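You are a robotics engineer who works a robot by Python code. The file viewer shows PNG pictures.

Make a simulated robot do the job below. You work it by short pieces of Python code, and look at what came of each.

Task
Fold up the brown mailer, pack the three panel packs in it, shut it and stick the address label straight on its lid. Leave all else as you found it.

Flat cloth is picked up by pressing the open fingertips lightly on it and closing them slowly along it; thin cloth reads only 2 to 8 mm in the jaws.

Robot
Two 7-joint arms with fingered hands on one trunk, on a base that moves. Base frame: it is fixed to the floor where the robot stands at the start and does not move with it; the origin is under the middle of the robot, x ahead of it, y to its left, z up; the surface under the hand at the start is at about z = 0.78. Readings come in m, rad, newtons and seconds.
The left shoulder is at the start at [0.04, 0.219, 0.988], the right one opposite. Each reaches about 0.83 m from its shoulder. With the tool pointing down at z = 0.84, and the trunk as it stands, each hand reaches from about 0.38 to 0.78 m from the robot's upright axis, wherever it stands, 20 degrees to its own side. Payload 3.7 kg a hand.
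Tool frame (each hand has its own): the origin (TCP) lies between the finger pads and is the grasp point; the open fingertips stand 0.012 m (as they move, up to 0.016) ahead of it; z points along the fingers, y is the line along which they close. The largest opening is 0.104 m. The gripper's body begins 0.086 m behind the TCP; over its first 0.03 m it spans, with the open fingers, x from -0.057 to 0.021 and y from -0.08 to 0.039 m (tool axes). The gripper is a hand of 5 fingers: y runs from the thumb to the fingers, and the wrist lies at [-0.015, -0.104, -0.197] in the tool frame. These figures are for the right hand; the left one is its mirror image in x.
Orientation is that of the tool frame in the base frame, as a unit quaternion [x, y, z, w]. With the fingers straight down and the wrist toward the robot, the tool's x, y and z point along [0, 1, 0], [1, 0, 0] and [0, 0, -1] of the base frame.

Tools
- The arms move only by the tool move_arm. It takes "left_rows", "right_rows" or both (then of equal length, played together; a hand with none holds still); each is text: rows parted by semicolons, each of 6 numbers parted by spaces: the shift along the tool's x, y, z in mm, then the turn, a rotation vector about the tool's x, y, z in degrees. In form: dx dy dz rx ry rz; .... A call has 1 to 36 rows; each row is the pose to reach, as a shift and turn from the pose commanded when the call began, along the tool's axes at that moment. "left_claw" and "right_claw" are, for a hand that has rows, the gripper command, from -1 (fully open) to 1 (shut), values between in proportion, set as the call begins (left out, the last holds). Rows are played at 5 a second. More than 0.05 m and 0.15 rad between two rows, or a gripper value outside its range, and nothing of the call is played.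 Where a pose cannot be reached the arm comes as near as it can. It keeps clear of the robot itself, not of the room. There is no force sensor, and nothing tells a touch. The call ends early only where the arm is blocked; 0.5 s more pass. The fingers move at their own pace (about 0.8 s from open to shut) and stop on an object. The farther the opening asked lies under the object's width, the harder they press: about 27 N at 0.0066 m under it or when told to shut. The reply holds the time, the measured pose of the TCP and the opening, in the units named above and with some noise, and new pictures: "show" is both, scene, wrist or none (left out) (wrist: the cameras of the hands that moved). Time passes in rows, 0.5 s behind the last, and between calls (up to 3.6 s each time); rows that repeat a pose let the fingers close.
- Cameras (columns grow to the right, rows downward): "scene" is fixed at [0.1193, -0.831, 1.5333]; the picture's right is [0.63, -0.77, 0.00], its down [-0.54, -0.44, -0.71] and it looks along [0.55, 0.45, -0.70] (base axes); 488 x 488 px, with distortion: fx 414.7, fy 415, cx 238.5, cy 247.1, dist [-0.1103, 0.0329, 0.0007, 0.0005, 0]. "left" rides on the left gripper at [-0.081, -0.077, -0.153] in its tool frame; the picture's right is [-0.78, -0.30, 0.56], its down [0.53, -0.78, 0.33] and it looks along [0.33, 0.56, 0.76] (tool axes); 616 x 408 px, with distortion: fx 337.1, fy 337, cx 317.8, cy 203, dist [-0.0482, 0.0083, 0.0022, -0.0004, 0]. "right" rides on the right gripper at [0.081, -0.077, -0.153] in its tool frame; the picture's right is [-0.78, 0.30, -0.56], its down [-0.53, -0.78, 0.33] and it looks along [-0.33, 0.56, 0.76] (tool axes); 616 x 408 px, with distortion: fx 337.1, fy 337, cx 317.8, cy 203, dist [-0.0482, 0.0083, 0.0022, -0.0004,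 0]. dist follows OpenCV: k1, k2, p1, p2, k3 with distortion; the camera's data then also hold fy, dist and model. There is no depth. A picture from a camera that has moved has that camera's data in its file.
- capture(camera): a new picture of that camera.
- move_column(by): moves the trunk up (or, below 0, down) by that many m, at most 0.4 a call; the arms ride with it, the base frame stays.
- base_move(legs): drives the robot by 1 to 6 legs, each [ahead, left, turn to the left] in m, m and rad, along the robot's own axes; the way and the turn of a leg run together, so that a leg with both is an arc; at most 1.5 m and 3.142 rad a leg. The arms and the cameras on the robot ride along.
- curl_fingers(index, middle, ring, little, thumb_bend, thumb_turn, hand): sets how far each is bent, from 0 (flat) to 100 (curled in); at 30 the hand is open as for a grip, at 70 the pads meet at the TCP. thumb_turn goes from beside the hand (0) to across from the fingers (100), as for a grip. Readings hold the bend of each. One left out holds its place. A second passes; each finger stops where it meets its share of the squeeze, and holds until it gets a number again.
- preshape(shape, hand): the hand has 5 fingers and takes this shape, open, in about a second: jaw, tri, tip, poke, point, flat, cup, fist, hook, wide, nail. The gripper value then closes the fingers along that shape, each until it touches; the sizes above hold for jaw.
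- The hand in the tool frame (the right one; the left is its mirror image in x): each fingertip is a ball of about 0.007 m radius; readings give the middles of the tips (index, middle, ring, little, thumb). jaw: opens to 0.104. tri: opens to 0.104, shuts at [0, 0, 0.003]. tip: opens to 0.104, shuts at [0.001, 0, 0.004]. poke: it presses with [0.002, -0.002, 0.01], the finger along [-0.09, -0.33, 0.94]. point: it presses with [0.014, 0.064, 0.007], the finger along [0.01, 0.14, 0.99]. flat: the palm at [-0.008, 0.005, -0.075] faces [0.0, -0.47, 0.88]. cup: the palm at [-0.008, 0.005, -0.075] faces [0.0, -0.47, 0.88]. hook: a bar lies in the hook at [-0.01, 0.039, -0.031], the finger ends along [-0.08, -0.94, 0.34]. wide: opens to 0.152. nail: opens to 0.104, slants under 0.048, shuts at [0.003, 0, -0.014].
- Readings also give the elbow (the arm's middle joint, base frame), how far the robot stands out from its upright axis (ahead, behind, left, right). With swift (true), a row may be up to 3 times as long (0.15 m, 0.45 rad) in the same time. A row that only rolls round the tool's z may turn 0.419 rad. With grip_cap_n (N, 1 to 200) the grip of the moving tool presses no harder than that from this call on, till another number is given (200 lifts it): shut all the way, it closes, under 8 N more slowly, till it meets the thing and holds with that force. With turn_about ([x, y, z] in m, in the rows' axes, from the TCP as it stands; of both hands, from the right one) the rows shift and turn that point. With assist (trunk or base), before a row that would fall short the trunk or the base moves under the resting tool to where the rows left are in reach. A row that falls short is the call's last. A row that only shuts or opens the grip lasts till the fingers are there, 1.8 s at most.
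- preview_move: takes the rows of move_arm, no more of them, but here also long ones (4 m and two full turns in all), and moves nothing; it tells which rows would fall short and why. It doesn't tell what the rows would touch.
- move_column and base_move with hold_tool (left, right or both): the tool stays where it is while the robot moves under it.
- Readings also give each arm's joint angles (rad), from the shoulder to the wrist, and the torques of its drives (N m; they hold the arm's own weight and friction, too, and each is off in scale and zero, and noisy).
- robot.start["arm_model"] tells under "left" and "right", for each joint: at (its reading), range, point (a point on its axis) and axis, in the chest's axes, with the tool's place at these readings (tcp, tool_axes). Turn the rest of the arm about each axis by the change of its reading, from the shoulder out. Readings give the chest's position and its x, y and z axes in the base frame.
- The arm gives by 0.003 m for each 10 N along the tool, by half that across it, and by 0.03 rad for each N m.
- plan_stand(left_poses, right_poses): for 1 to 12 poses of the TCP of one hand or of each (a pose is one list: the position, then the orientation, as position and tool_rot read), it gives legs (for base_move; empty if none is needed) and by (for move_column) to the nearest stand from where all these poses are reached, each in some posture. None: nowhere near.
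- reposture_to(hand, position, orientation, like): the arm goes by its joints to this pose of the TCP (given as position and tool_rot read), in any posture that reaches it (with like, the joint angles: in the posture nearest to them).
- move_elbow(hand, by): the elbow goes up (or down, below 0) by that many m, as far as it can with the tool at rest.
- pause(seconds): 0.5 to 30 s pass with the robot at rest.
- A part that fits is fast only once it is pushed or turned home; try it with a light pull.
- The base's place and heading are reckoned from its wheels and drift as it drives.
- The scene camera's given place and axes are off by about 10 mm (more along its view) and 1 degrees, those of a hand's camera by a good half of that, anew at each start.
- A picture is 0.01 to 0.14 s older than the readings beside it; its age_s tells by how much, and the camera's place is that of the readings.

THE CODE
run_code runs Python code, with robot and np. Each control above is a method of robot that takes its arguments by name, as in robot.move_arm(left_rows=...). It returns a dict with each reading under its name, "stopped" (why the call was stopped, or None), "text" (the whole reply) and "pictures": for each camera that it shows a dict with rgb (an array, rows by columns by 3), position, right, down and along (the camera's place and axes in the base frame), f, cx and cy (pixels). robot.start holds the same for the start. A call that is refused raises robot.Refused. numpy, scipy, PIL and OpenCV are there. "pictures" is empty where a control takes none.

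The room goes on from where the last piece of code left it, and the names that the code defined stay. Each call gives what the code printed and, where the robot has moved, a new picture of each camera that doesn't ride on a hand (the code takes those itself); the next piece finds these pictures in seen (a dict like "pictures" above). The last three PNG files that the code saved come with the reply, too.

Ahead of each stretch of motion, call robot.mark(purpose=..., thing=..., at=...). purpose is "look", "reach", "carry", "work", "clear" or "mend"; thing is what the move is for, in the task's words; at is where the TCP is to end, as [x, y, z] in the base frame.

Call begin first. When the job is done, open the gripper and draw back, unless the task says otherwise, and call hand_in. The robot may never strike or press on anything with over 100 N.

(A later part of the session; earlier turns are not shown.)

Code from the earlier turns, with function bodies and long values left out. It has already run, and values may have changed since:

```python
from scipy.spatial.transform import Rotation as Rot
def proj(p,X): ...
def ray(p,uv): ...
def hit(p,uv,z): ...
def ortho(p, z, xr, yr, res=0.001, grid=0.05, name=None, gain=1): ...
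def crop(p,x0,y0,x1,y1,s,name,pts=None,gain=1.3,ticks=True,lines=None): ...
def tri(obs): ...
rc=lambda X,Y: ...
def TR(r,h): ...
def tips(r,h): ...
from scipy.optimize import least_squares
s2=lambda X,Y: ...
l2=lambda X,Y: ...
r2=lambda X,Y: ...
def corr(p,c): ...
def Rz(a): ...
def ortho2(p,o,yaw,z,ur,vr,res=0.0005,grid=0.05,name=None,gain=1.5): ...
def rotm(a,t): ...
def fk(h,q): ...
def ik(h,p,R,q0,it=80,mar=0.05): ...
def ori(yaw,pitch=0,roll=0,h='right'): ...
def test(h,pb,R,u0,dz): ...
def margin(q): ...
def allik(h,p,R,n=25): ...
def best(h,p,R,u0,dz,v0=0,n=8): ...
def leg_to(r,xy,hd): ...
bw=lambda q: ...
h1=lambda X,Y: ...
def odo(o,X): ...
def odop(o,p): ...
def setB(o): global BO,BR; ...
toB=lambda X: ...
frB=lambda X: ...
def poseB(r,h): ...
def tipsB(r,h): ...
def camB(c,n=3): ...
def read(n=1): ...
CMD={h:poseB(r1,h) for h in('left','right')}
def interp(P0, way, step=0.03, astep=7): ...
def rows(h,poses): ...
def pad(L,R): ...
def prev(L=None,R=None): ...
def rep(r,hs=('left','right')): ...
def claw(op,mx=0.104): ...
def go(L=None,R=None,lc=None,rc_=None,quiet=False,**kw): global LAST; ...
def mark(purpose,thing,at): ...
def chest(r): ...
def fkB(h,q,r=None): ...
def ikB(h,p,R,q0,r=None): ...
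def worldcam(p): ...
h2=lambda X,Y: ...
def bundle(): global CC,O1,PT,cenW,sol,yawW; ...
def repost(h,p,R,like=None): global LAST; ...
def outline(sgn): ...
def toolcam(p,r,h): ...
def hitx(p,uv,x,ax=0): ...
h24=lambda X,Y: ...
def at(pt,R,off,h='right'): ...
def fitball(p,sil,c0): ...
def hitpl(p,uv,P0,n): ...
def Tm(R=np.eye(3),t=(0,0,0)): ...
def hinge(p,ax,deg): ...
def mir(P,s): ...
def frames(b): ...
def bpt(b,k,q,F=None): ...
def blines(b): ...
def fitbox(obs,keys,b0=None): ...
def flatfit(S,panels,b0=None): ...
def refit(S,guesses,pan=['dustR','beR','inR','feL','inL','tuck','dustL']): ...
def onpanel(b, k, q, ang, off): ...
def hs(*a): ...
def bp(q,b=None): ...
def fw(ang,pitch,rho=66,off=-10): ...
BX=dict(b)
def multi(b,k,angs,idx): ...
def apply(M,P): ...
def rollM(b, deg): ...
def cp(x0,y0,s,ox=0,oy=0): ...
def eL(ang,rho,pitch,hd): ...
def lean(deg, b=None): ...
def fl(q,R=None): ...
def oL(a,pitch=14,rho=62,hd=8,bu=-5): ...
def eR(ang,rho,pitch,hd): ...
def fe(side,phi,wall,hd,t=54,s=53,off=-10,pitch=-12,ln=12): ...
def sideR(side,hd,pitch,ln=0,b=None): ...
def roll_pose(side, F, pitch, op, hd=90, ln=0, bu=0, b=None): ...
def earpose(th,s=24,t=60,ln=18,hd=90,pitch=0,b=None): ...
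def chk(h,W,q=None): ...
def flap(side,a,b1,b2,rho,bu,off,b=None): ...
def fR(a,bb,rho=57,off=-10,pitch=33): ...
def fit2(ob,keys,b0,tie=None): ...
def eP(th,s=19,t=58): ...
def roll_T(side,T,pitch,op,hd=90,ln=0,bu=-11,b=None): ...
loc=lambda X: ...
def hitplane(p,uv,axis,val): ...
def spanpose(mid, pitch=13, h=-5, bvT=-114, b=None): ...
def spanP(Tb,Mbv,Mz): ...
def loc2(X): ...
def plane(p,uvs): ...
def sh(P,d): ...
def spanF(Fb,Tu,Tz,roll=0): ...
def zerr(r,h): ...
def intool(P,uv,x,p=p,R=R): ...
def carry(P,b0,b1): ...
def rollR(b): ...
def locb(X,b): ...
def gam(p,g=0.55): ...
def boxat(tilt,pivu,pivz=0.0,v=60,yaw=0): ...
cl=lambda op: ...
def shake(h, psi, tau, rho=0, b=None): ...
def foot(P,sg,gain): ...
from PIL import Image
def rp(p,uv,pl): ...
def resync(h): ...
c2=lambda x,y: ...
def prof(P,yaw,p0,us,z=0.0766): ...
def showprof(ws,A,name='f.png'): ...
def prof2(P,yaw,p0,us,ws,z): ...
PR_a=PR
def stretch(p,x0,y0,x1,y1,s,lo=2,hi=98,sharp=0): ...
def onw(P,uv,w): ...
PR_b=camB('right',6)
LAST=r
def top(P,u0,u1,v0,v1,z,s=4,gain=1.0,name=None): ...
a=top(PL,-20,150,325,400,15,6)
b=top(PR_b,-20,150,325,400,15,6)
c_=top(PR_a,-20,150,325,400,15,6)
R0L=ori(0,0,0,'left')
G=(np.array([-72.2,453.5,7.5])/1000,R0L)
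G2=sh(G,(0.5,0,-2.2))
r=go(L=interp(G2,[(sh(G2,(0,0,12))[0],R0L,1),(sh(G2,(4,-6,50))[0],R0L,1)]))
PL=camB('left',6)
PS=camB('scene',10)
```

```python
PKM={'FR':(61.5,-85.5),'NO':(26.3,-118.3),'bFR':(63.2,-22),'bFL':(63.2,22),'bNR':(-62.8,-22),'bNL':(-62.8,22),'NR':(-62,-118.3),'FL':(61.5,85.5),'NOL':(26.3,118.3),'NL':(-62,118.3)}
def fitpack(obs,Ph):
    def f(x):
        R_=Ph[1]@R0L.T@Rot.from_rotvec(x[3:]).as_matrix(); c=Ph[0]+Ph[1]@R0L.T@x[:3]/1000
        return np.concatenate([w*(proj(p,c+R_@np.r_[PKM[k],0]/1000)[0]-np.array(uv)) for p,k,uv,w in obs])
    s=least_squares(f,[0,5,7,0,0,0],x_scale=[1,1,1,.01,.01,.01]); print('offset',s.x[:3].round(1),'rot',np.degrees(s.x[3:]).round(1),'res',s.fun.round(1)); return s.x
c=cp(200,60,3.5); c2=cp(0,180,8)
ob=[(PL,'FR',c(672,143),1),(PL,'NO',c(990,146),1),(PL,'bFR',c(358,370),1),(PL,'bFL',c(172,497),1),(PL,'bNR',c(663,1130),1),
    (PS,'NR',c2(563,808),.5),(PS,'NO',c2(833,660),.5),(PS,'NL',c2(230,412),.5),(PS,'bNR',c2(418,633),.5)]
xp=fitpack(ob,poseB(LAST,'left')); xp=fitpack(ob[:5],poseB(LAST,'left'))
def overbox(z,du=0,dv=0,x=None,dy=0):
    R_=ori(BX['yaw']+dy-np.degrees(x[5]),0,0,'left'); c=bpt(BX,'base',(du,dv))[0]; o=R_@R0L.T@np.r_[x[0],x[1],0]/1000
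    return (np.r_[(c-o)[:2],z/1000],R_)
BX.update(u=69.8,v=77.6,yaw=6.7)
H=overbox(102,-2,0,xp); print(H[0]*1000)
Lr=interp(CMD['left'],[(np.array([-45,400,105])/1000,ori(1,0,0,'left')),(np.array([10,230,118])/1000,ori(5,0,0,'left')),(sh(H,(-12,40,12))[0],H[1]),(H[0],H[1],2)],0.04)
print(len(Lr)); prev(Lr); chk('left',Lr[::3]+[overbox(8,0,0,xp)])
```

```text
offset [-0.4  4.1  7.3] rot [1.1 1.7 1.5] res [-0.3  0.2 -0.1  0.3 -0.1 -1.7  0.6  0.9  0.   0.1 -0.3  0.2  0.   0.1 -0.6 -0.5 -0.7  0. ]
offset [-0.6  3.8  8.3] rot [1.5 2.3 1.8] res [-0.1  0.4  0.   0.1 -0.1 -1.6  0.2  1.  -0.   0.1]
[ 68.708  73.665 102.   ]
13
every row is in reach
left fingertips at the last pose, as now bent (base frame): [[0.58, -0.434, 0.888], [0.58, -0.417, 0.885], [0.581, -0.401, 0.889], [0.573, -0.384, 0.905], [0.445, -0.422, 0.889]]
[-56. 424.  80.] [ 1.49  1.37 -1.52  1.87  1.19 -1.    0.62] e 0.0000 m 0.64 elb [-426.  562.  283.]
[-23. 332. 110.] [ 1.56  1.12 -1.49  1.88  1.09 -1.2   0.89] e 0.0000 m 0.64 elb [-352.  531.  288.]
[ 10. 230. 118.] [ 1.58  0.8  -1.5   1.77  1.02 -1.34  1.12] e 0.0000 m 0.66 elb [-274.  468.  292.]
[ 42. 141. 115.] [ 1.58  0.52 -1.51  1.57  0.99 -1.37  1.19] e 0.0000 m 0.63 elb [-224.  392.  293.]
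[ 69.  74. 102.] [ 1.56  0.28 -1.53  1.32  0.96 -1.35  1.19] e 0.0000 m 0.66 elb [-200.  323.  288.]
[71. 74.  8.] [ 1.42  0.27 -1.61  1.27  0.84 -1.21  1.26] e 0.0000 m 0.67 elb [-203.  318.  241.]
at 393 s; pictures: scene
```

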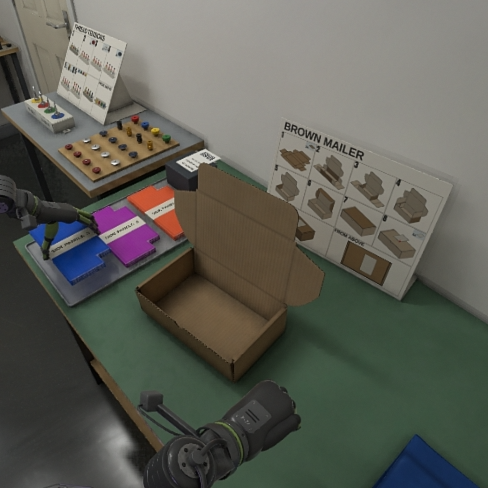

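```python
mark('carry','blue panel pack',overbox(8,0,0,xp)[0])
r=go(L=Lr)
print(r['left_bend'],r['left_fingertips'])
PL=camB('left',6);PS=camB('scene',10);PR=camB('right',6)
crop(gam(PL),0,0,616,408,3,'l.png',gain=1.0,lines=blines(BX))
crop(gam(PS),110,200,310,390,6,'s.png',gain=1.0)
crop(gam(PR),0,0,240,260,4,'r.png',gain=1.0)
```

```text
left p [ 68.3  74.4 103. ] err [-0.4  0.7  1. ] [ 0.  -0.2 -0. ] open 0.118 q [ 1.61  0.3  -1.58  1.35  1.   -1.32  1.22] elb [-201.  327.  298.]
   tips [[134.4, 74.0, 105.8], [132.2, 90.4, 102.0], [130.3, 107.8, 105.4], [120.9, 122.3, 122.6], [-1.3, 66.7, 105.5]] tq [17.2  1.4  4.2 -0.1 -0.7  0.2 -0.2]
[27.0, 27.0, 27.0, 30.0, 3.0, 96.0] [[-0.006, 0.0659, -0.0026], [0.0105, 0.065, 0.0012], [0.028, 0.0647, -0.0022], [0.0432, 0.0566, -0.0194], [-0.0017, -0.07, -0.0027]]
at 397 s; pictures: scene, l.png, s.png, r.png
```

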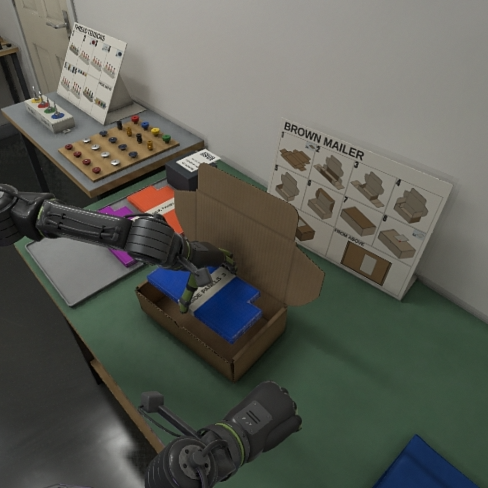

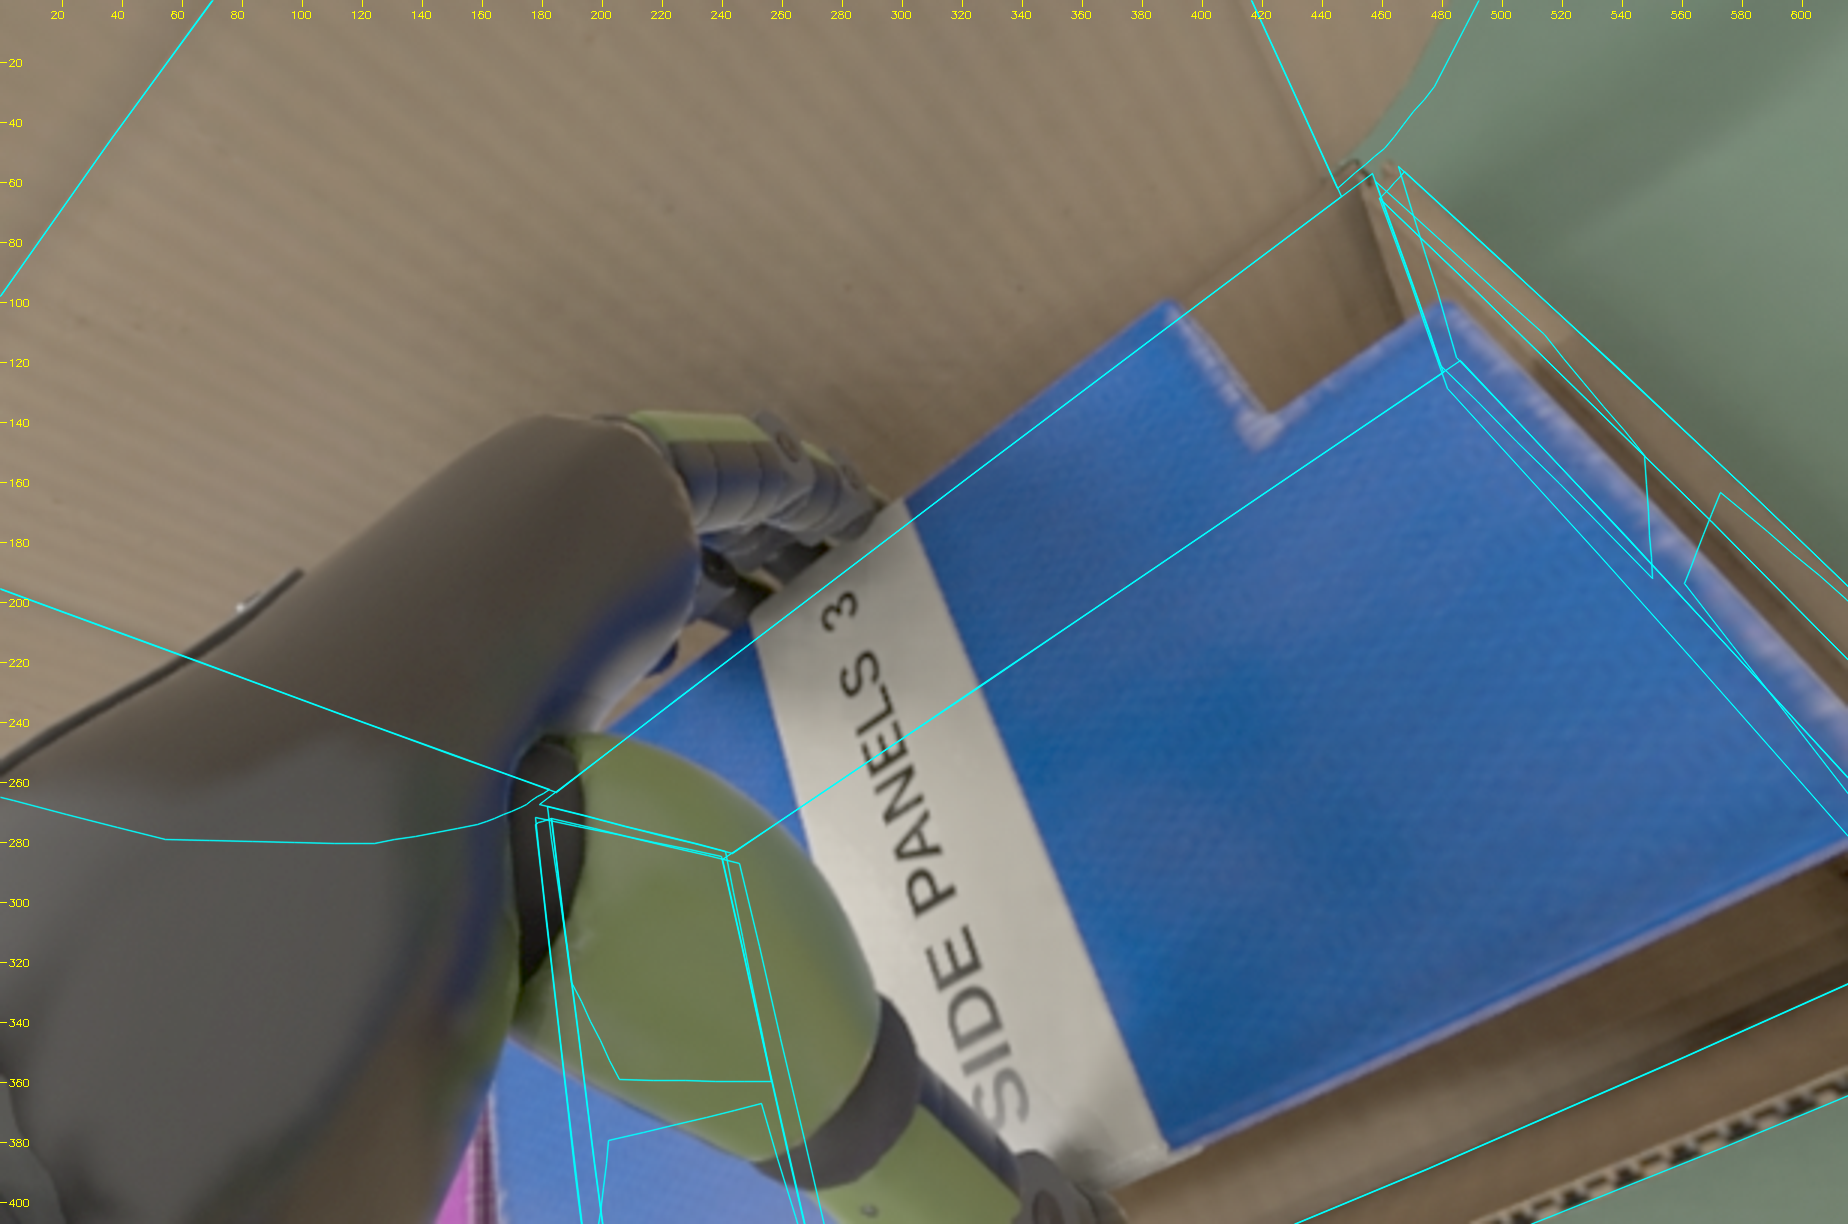

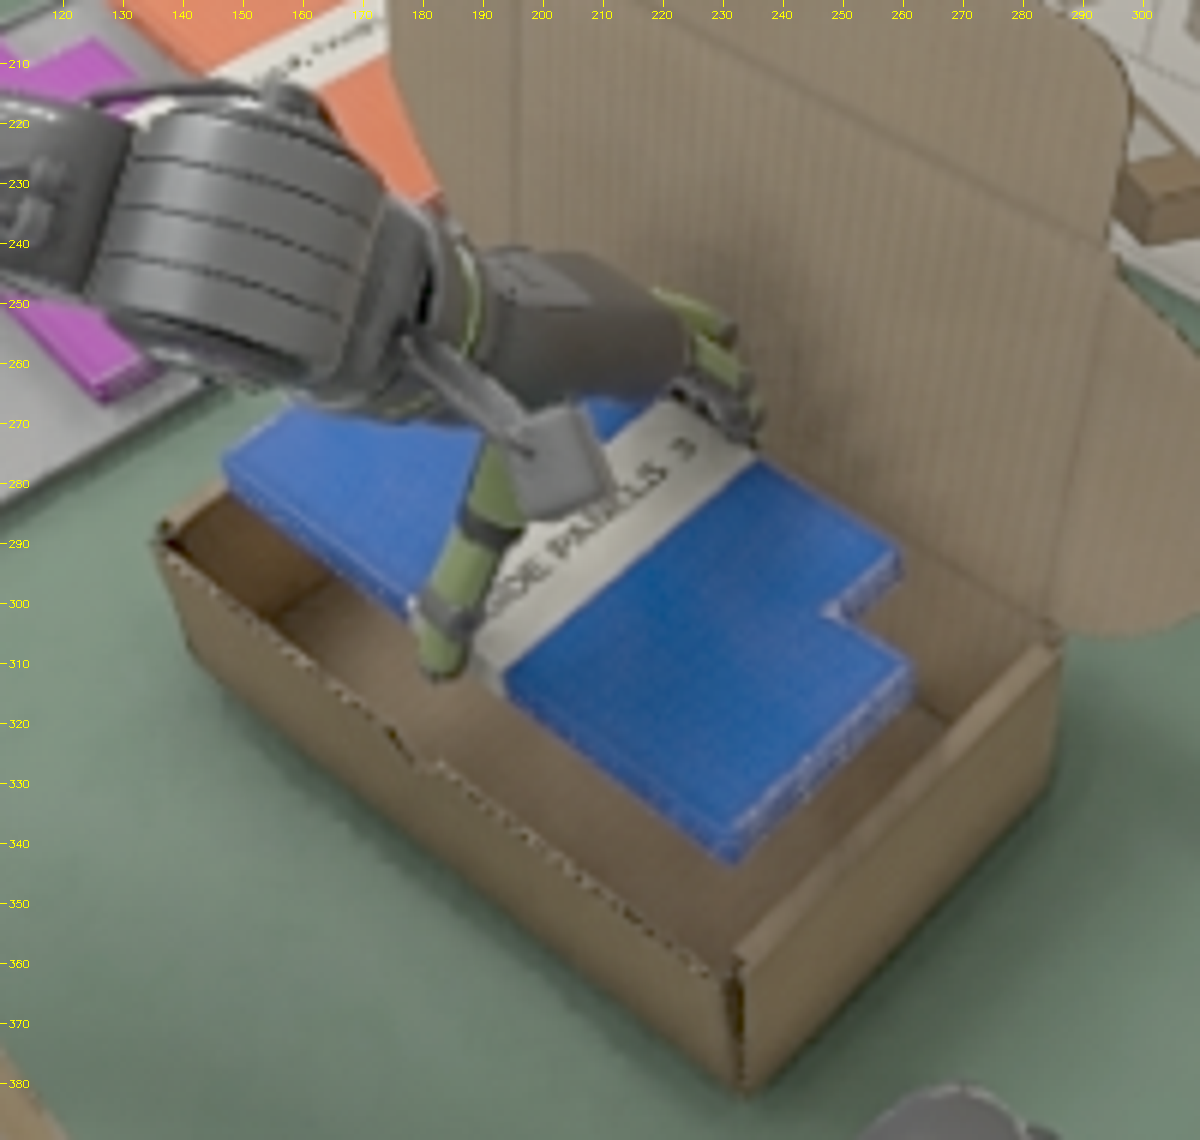

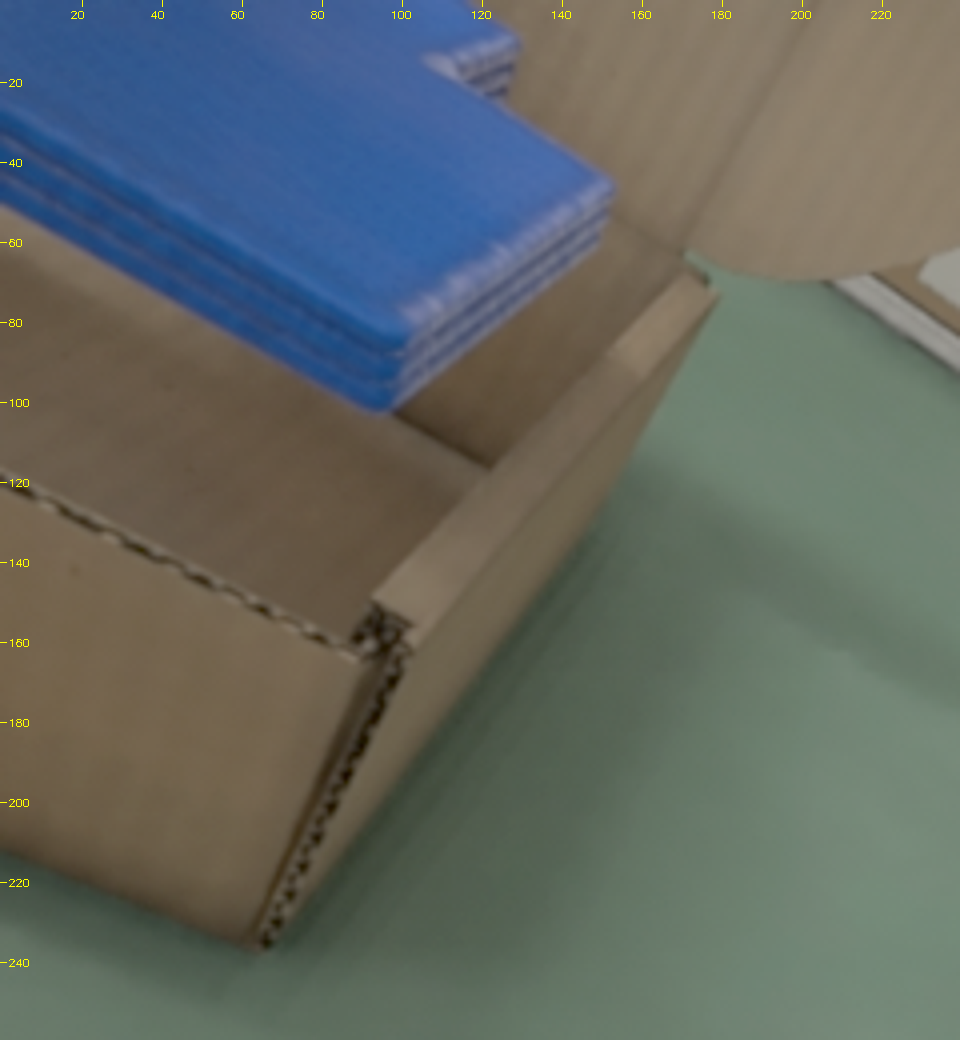

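```python
c=cp(0,0,3)
for n,a,z in [('front top',(1848,1077),75),('front top',(1480,1218),75),('front crease',(1848,950),-0.5),('front crease',(1560,1080),-0.5),('right inner top',(1365,195),77.5),('right inner top',(1848,662),77.5),('right outer top',(1400,165),76.5),('right outer top',(1848,595),76.5),('lid crease',(1330,182),75),('lid crease',(1180,292),75)]:
    print(n,locb(hit(PL,[c(*a)],z/1000)[0],BX).round(1))
ob=[(PL,'FR',c(1171,296),1),(PL,'NO',c(1446,298),1),(PL,'bFR',c(902,498),1),(PL,'bFL',c(749,612),1),(PL,'bNR',c(1168,1150),1),(PR,'NR',(400/4-.5,345/4-.5),.7),(PR,'NO',(615/4-.5,185/4-.5),.7),(PR,'FR',(520/4-.5,42/4-.5),.7)]
Ph=poseB(LAST,'left'); xp=fitpack(ob,Ph)
def packpts(x,Ph,keys):
    R_=Ph[1]@R0L.T@Rot.from_rotvec(x[3:]).as_matrix(); c=Ph[0]+Ph[1]@R0L.T@x[:3]/1000
    return [c+R_@np.r_[PKM[k],0]/1000 for k in keys]
for k,X in zip(['NR','NO','FR','FL','NOL','NL'],packpts(xp,Ph,['NR','NO','FR','FL','NOL','NL'])): print(k,locb(X,BX).round(1))
print([locb(t,BX).round(1).tolist() for t in tipsB(LAST,'left')])
```

```text
front top [-88.  -97.6  75. ]
front top [-86.8 -46.3  75. ]
front crease [ -75.6 -118.9   -0.5]
front crease [-75.6 -60.5  -0.5]
right inner top [  79.8 -130.1   77.5]
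right inner top [ -43.8 -131.4   77.5]
right outer top [  81.6 -139.3   76.5]
right outer top [ -35.6 -138.    76.5]
lid crease [  91.  -127.8   75. ]
lid crease [ 91.9 -89.1  75. ]
offset [-0.1  3.   9.5] rot [1.1 1.2 1.9] res [ 0.2  1.2 -0.   0.7  0.6 -2.1 -0.8 -0.6  2.3 -0.6 -0.9 -3.  -1.3 -0.4 -0.9 -0.4]
NR [ -63.7 -118.4  111.4]
NO [  24.6 -118.2  109.7]
FR [ 59.7 -85.3 109.7]
FL [ 59.5  85.6 113. ]
NOL [ 24.2 118.4 114.3]
NL [-64.  118.2 116. ]
[[63.8, -11.1, 105.8], [63.4, 5.4, 102.0], [63.7, 23.0, 105.4], [56.0, 38.4, 122.6], [-71.9, -2.5, 105.5]]
at 397 s; pictures: none, as the robot has not moved
```

```python
o=bpt(BX,'base',(2.2,0))[0]*1000; BX.update(u=o[0],v=o[1],back=84.5,front=84.5,lid=-2)
du=Rz(np.radians(BX['yaw']))@np.array([6.0,0,0])
D0=sh(H,du+[0,0,-20]); D1=sh(H,du+[0,0,-80]); D2=sh(H,du+[0,0,-94.5])
mark('carry','blue panel pack',D2[0])
r=go(L=interp(CMD['left'],[(D0[0],D0[1],1),(D1[0],D1[1],3),(D2[0],D2[1],2)]))
print([locb(t,BX).round(1).tolist() for t in tipsB(LAST,'left')])
PL=camB('left',6);PS=camB('scene',10)
crop(gam(PL),150,0,616,408,3,'l.png',gain=1.2)
crop(gam(PS),110,200,310,390,5,'s.png',gain=1.0)
```

```text
left p [74.6 75.3  7.5] err [0.1 0.2 0. ] [ 0.  -0.2 -0. ] open 0.1178 q [ 1.44  0.28 -1.65  1.28  0.86 -1.18  1.27] elb [-200.  320.  248.]
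   tips [[140.8, 74.9, 10.3], [138.5, 91.3, 6.5], [135.5, 108.2, 9.8], [127.3, 123.1, 27.1], [5.1, 67.4, 11.4]] tq [16.8  0.6  3.8  0.4 -0.8  0.2 -0.1]
[[68.0, -10.9, 10.3], [67.6, 5.6, 6.5], [66.6, 22.7, 9.8], [60.2, 38.5, 27.1], [-67.6, -2.6, 11.4]]
at 398 s; pictures: scene, l.png, s.png
```

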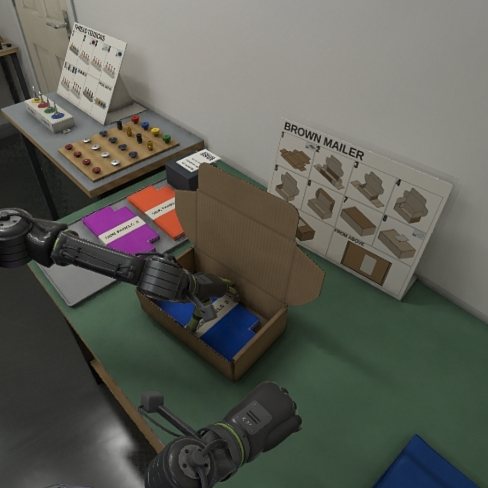

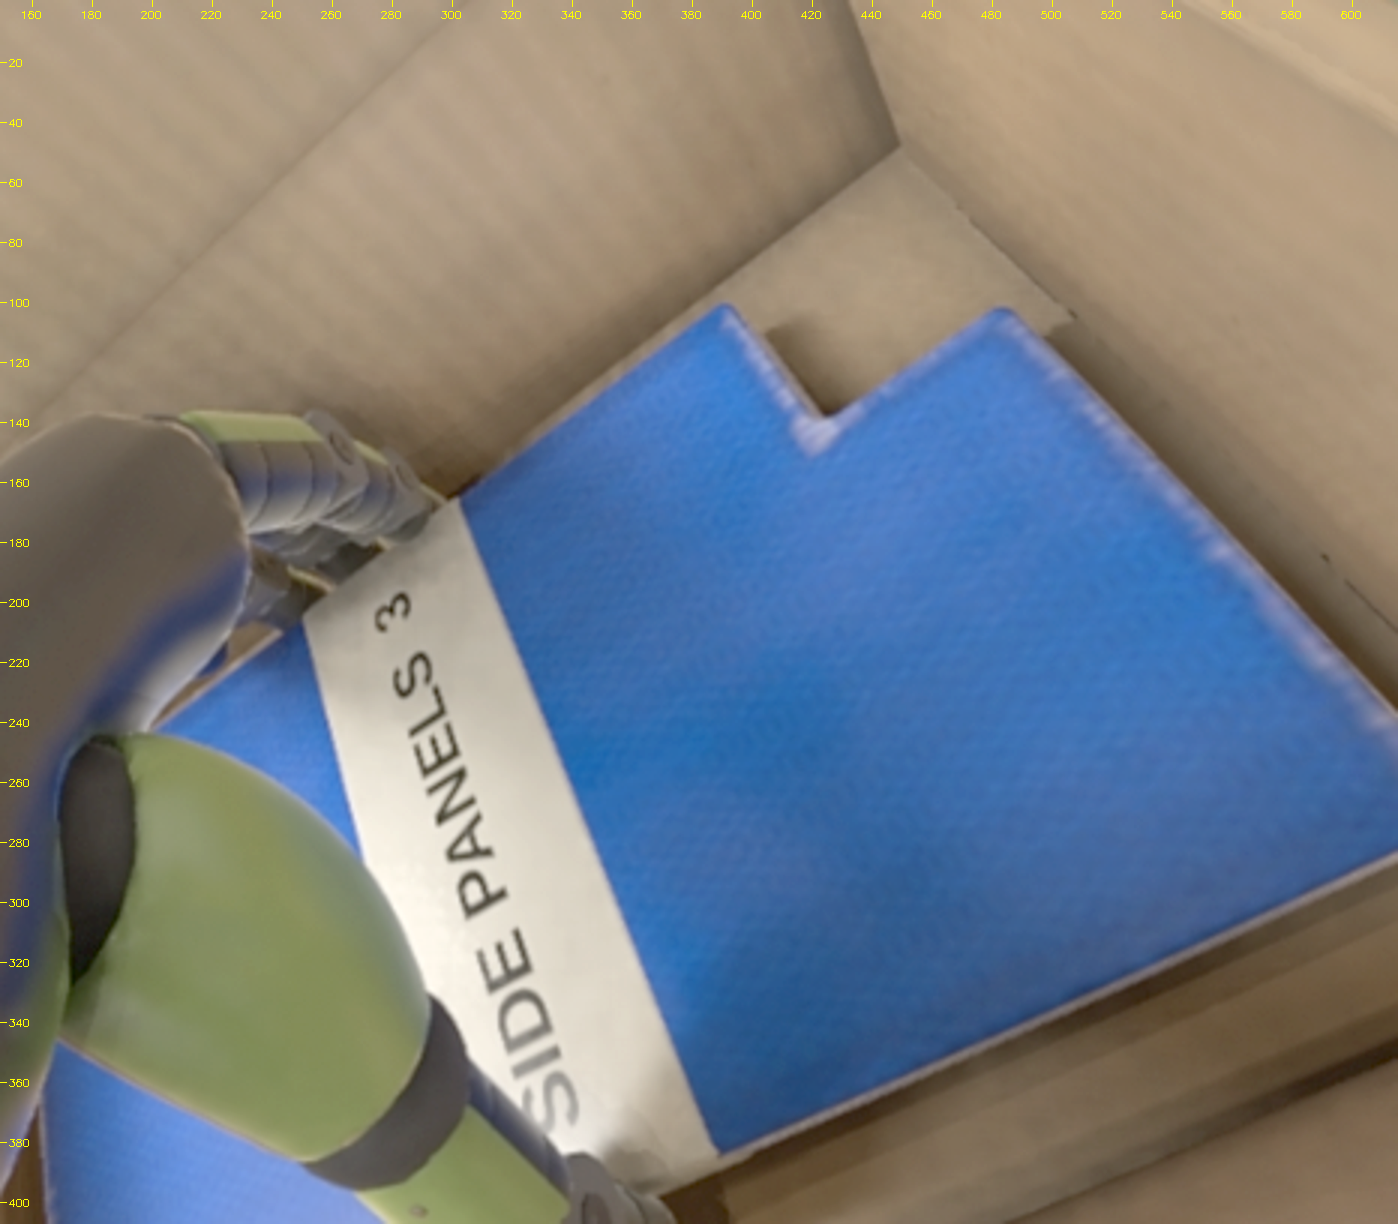

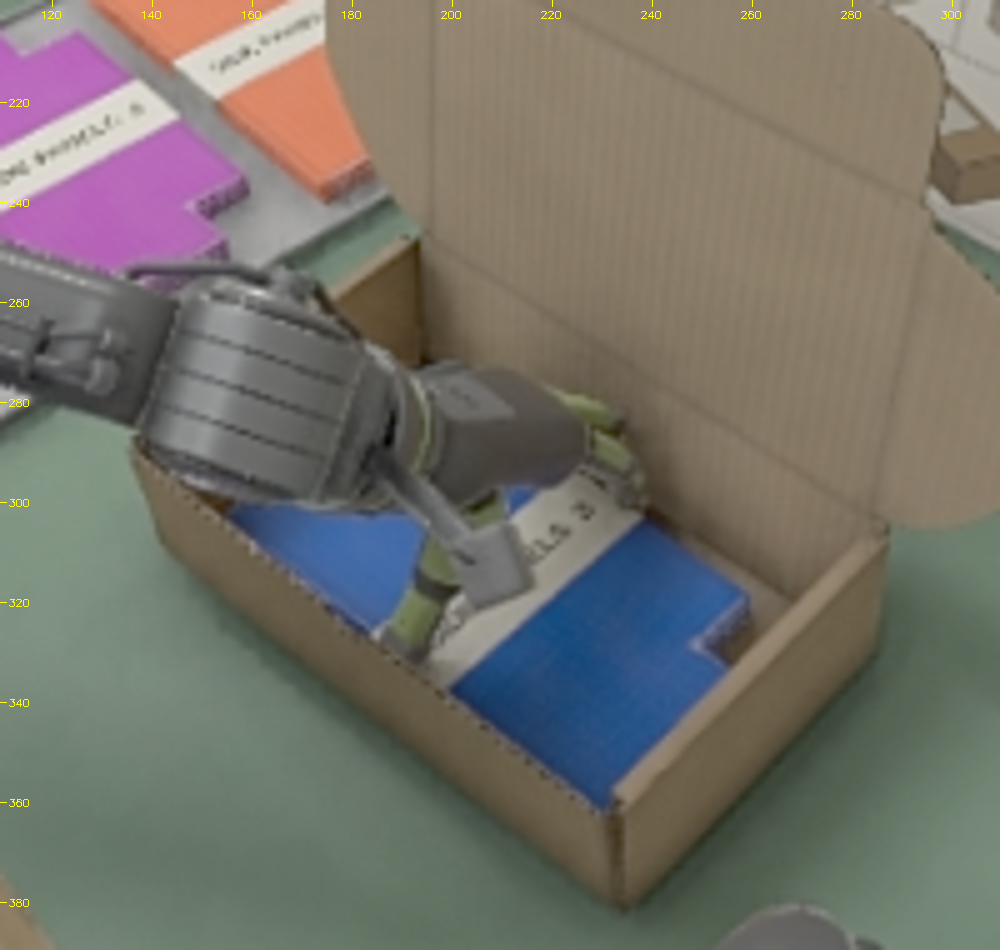

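```python
mark('clear','blue panel pack',sh(D2,(0,0,45))[0])
r=go(L=[D2,D2,sh(D2,(0,0,5)),sh(D2,(0,0,20)),sh(D2,(0,0,48))],lc=cl(0.128))
PL=camB('left',6);PS=camB('scene',10)
crop(gam(PL),150,0,616,408,2.5,'l.png',gain=1.2,lines=blines(BX))
crop(gam(PS),110,200,310,390,5,'s.png',gain=1.0)
```

```text
left p [74.3 75.6 55.1] err [-0.3  0.6 -0.4] [ 0.  -0.2 -0. ] open 0.1272 q [ 1.53  0.29 -1.62  1.31  0.94 -1.25  1.24] elb [-202.  325.  274.]
   tips [[143.5, 75.3, 58.7], [143.5, 93.0, 58.5], [142.5, 108.5, 62.1], [138.3, 124.8, 81.9], [6.6, 70.2, 59.0]] tq [17.6 -0.1  4.2 -0.4 -0.6  0.2 -0.2]
at 400 s; pictures: scene, l.png, s.png
```

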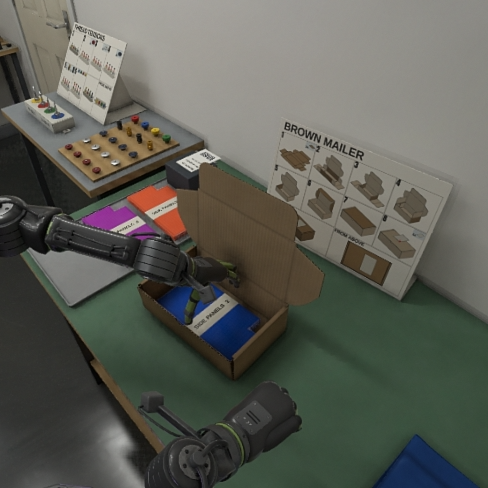

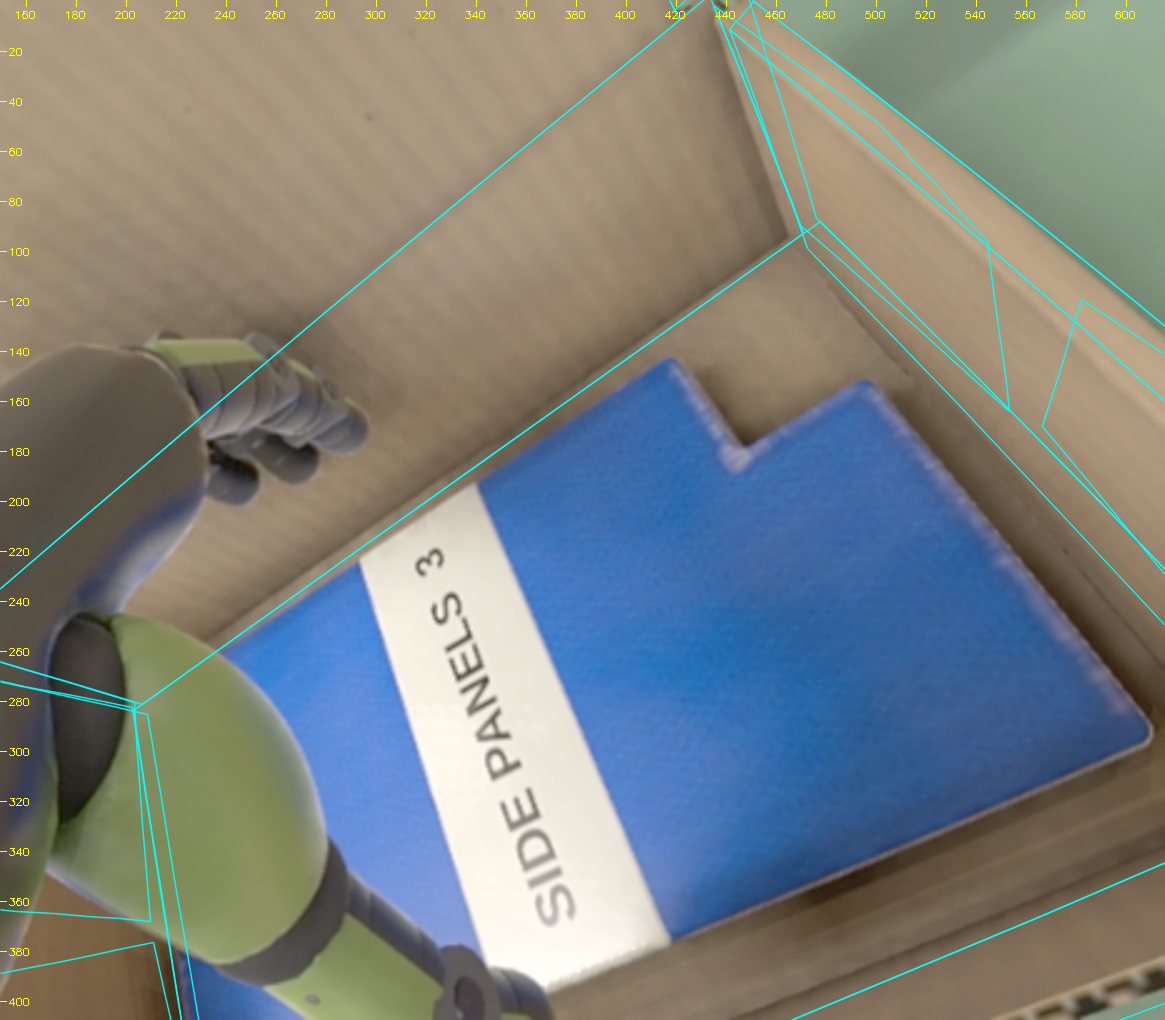

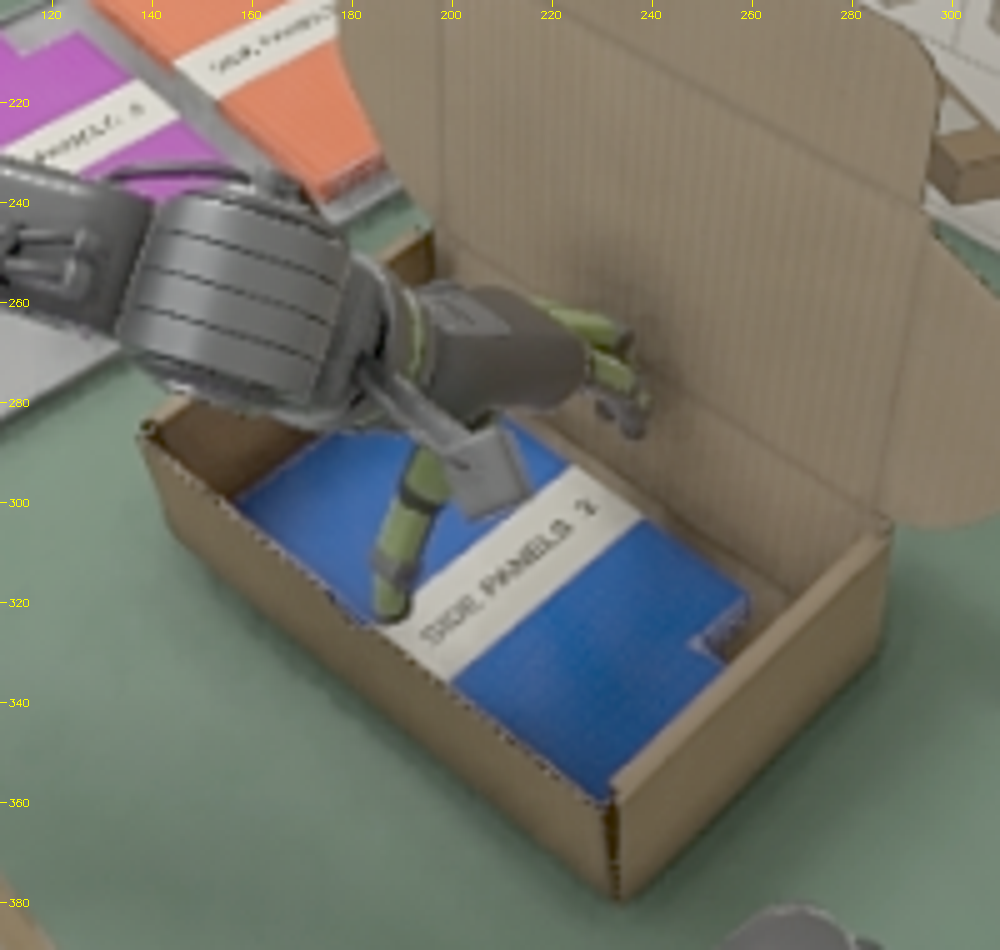

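```python
G=(np.array([75.5,454,7.0])/1000,R0L)
Lr=interp(CMD['left'],[(np.array([68,78,98])/1000,CMD['left'][1],1),(np.array([45,125,118])/1000,ori(4,0,0,'left')),(np.array([25,220,120])/1000,ori(3,0,0,'left')),(np.array([35,320,105])/1000,ori(1,0,0,'left')),(np.array([68,425,68])/1000,R0L),(sh(G,(0,0,36))[0],R0L)],0.042)
print(len(Lr)); 
mark('reach','purple panel pack',G[0])
r=go(L=Lr,lc=cl(0.133))
PL=camB('left',6);PS=camB('scene',10)
crop(gam(PL),0,0,616,408,3,'l.png',gain=1.0)
top(PL,-10,330,305,600,15,4,name='t.png')
crop(gam(PS),15,150,335,390,4,'s.png',gain=1.0)
```

```text
13
left p [ 75.4 453.3  42.5] err [-0.1 -0.7 -0.5] [-0.1 -0.1  0. ] open 0.1322 q [ 1.46  1.   -1.56  1.18  1.38 -0.84  0.26] elb [-321.  506.  269.]
   tips [[149.0, 447.8, 48.7], [149.3, 464.0, 48.0], [150.2, 480.4, 51.8], [146.2, 496.0, 72.2], [1.5, 453.1, 49.5]] tq [14.1  1.9  4.3 -0.3 -0.   0.5 -0.1]
at 404 s; pictures: scene, l.png, t.png, s.png
```

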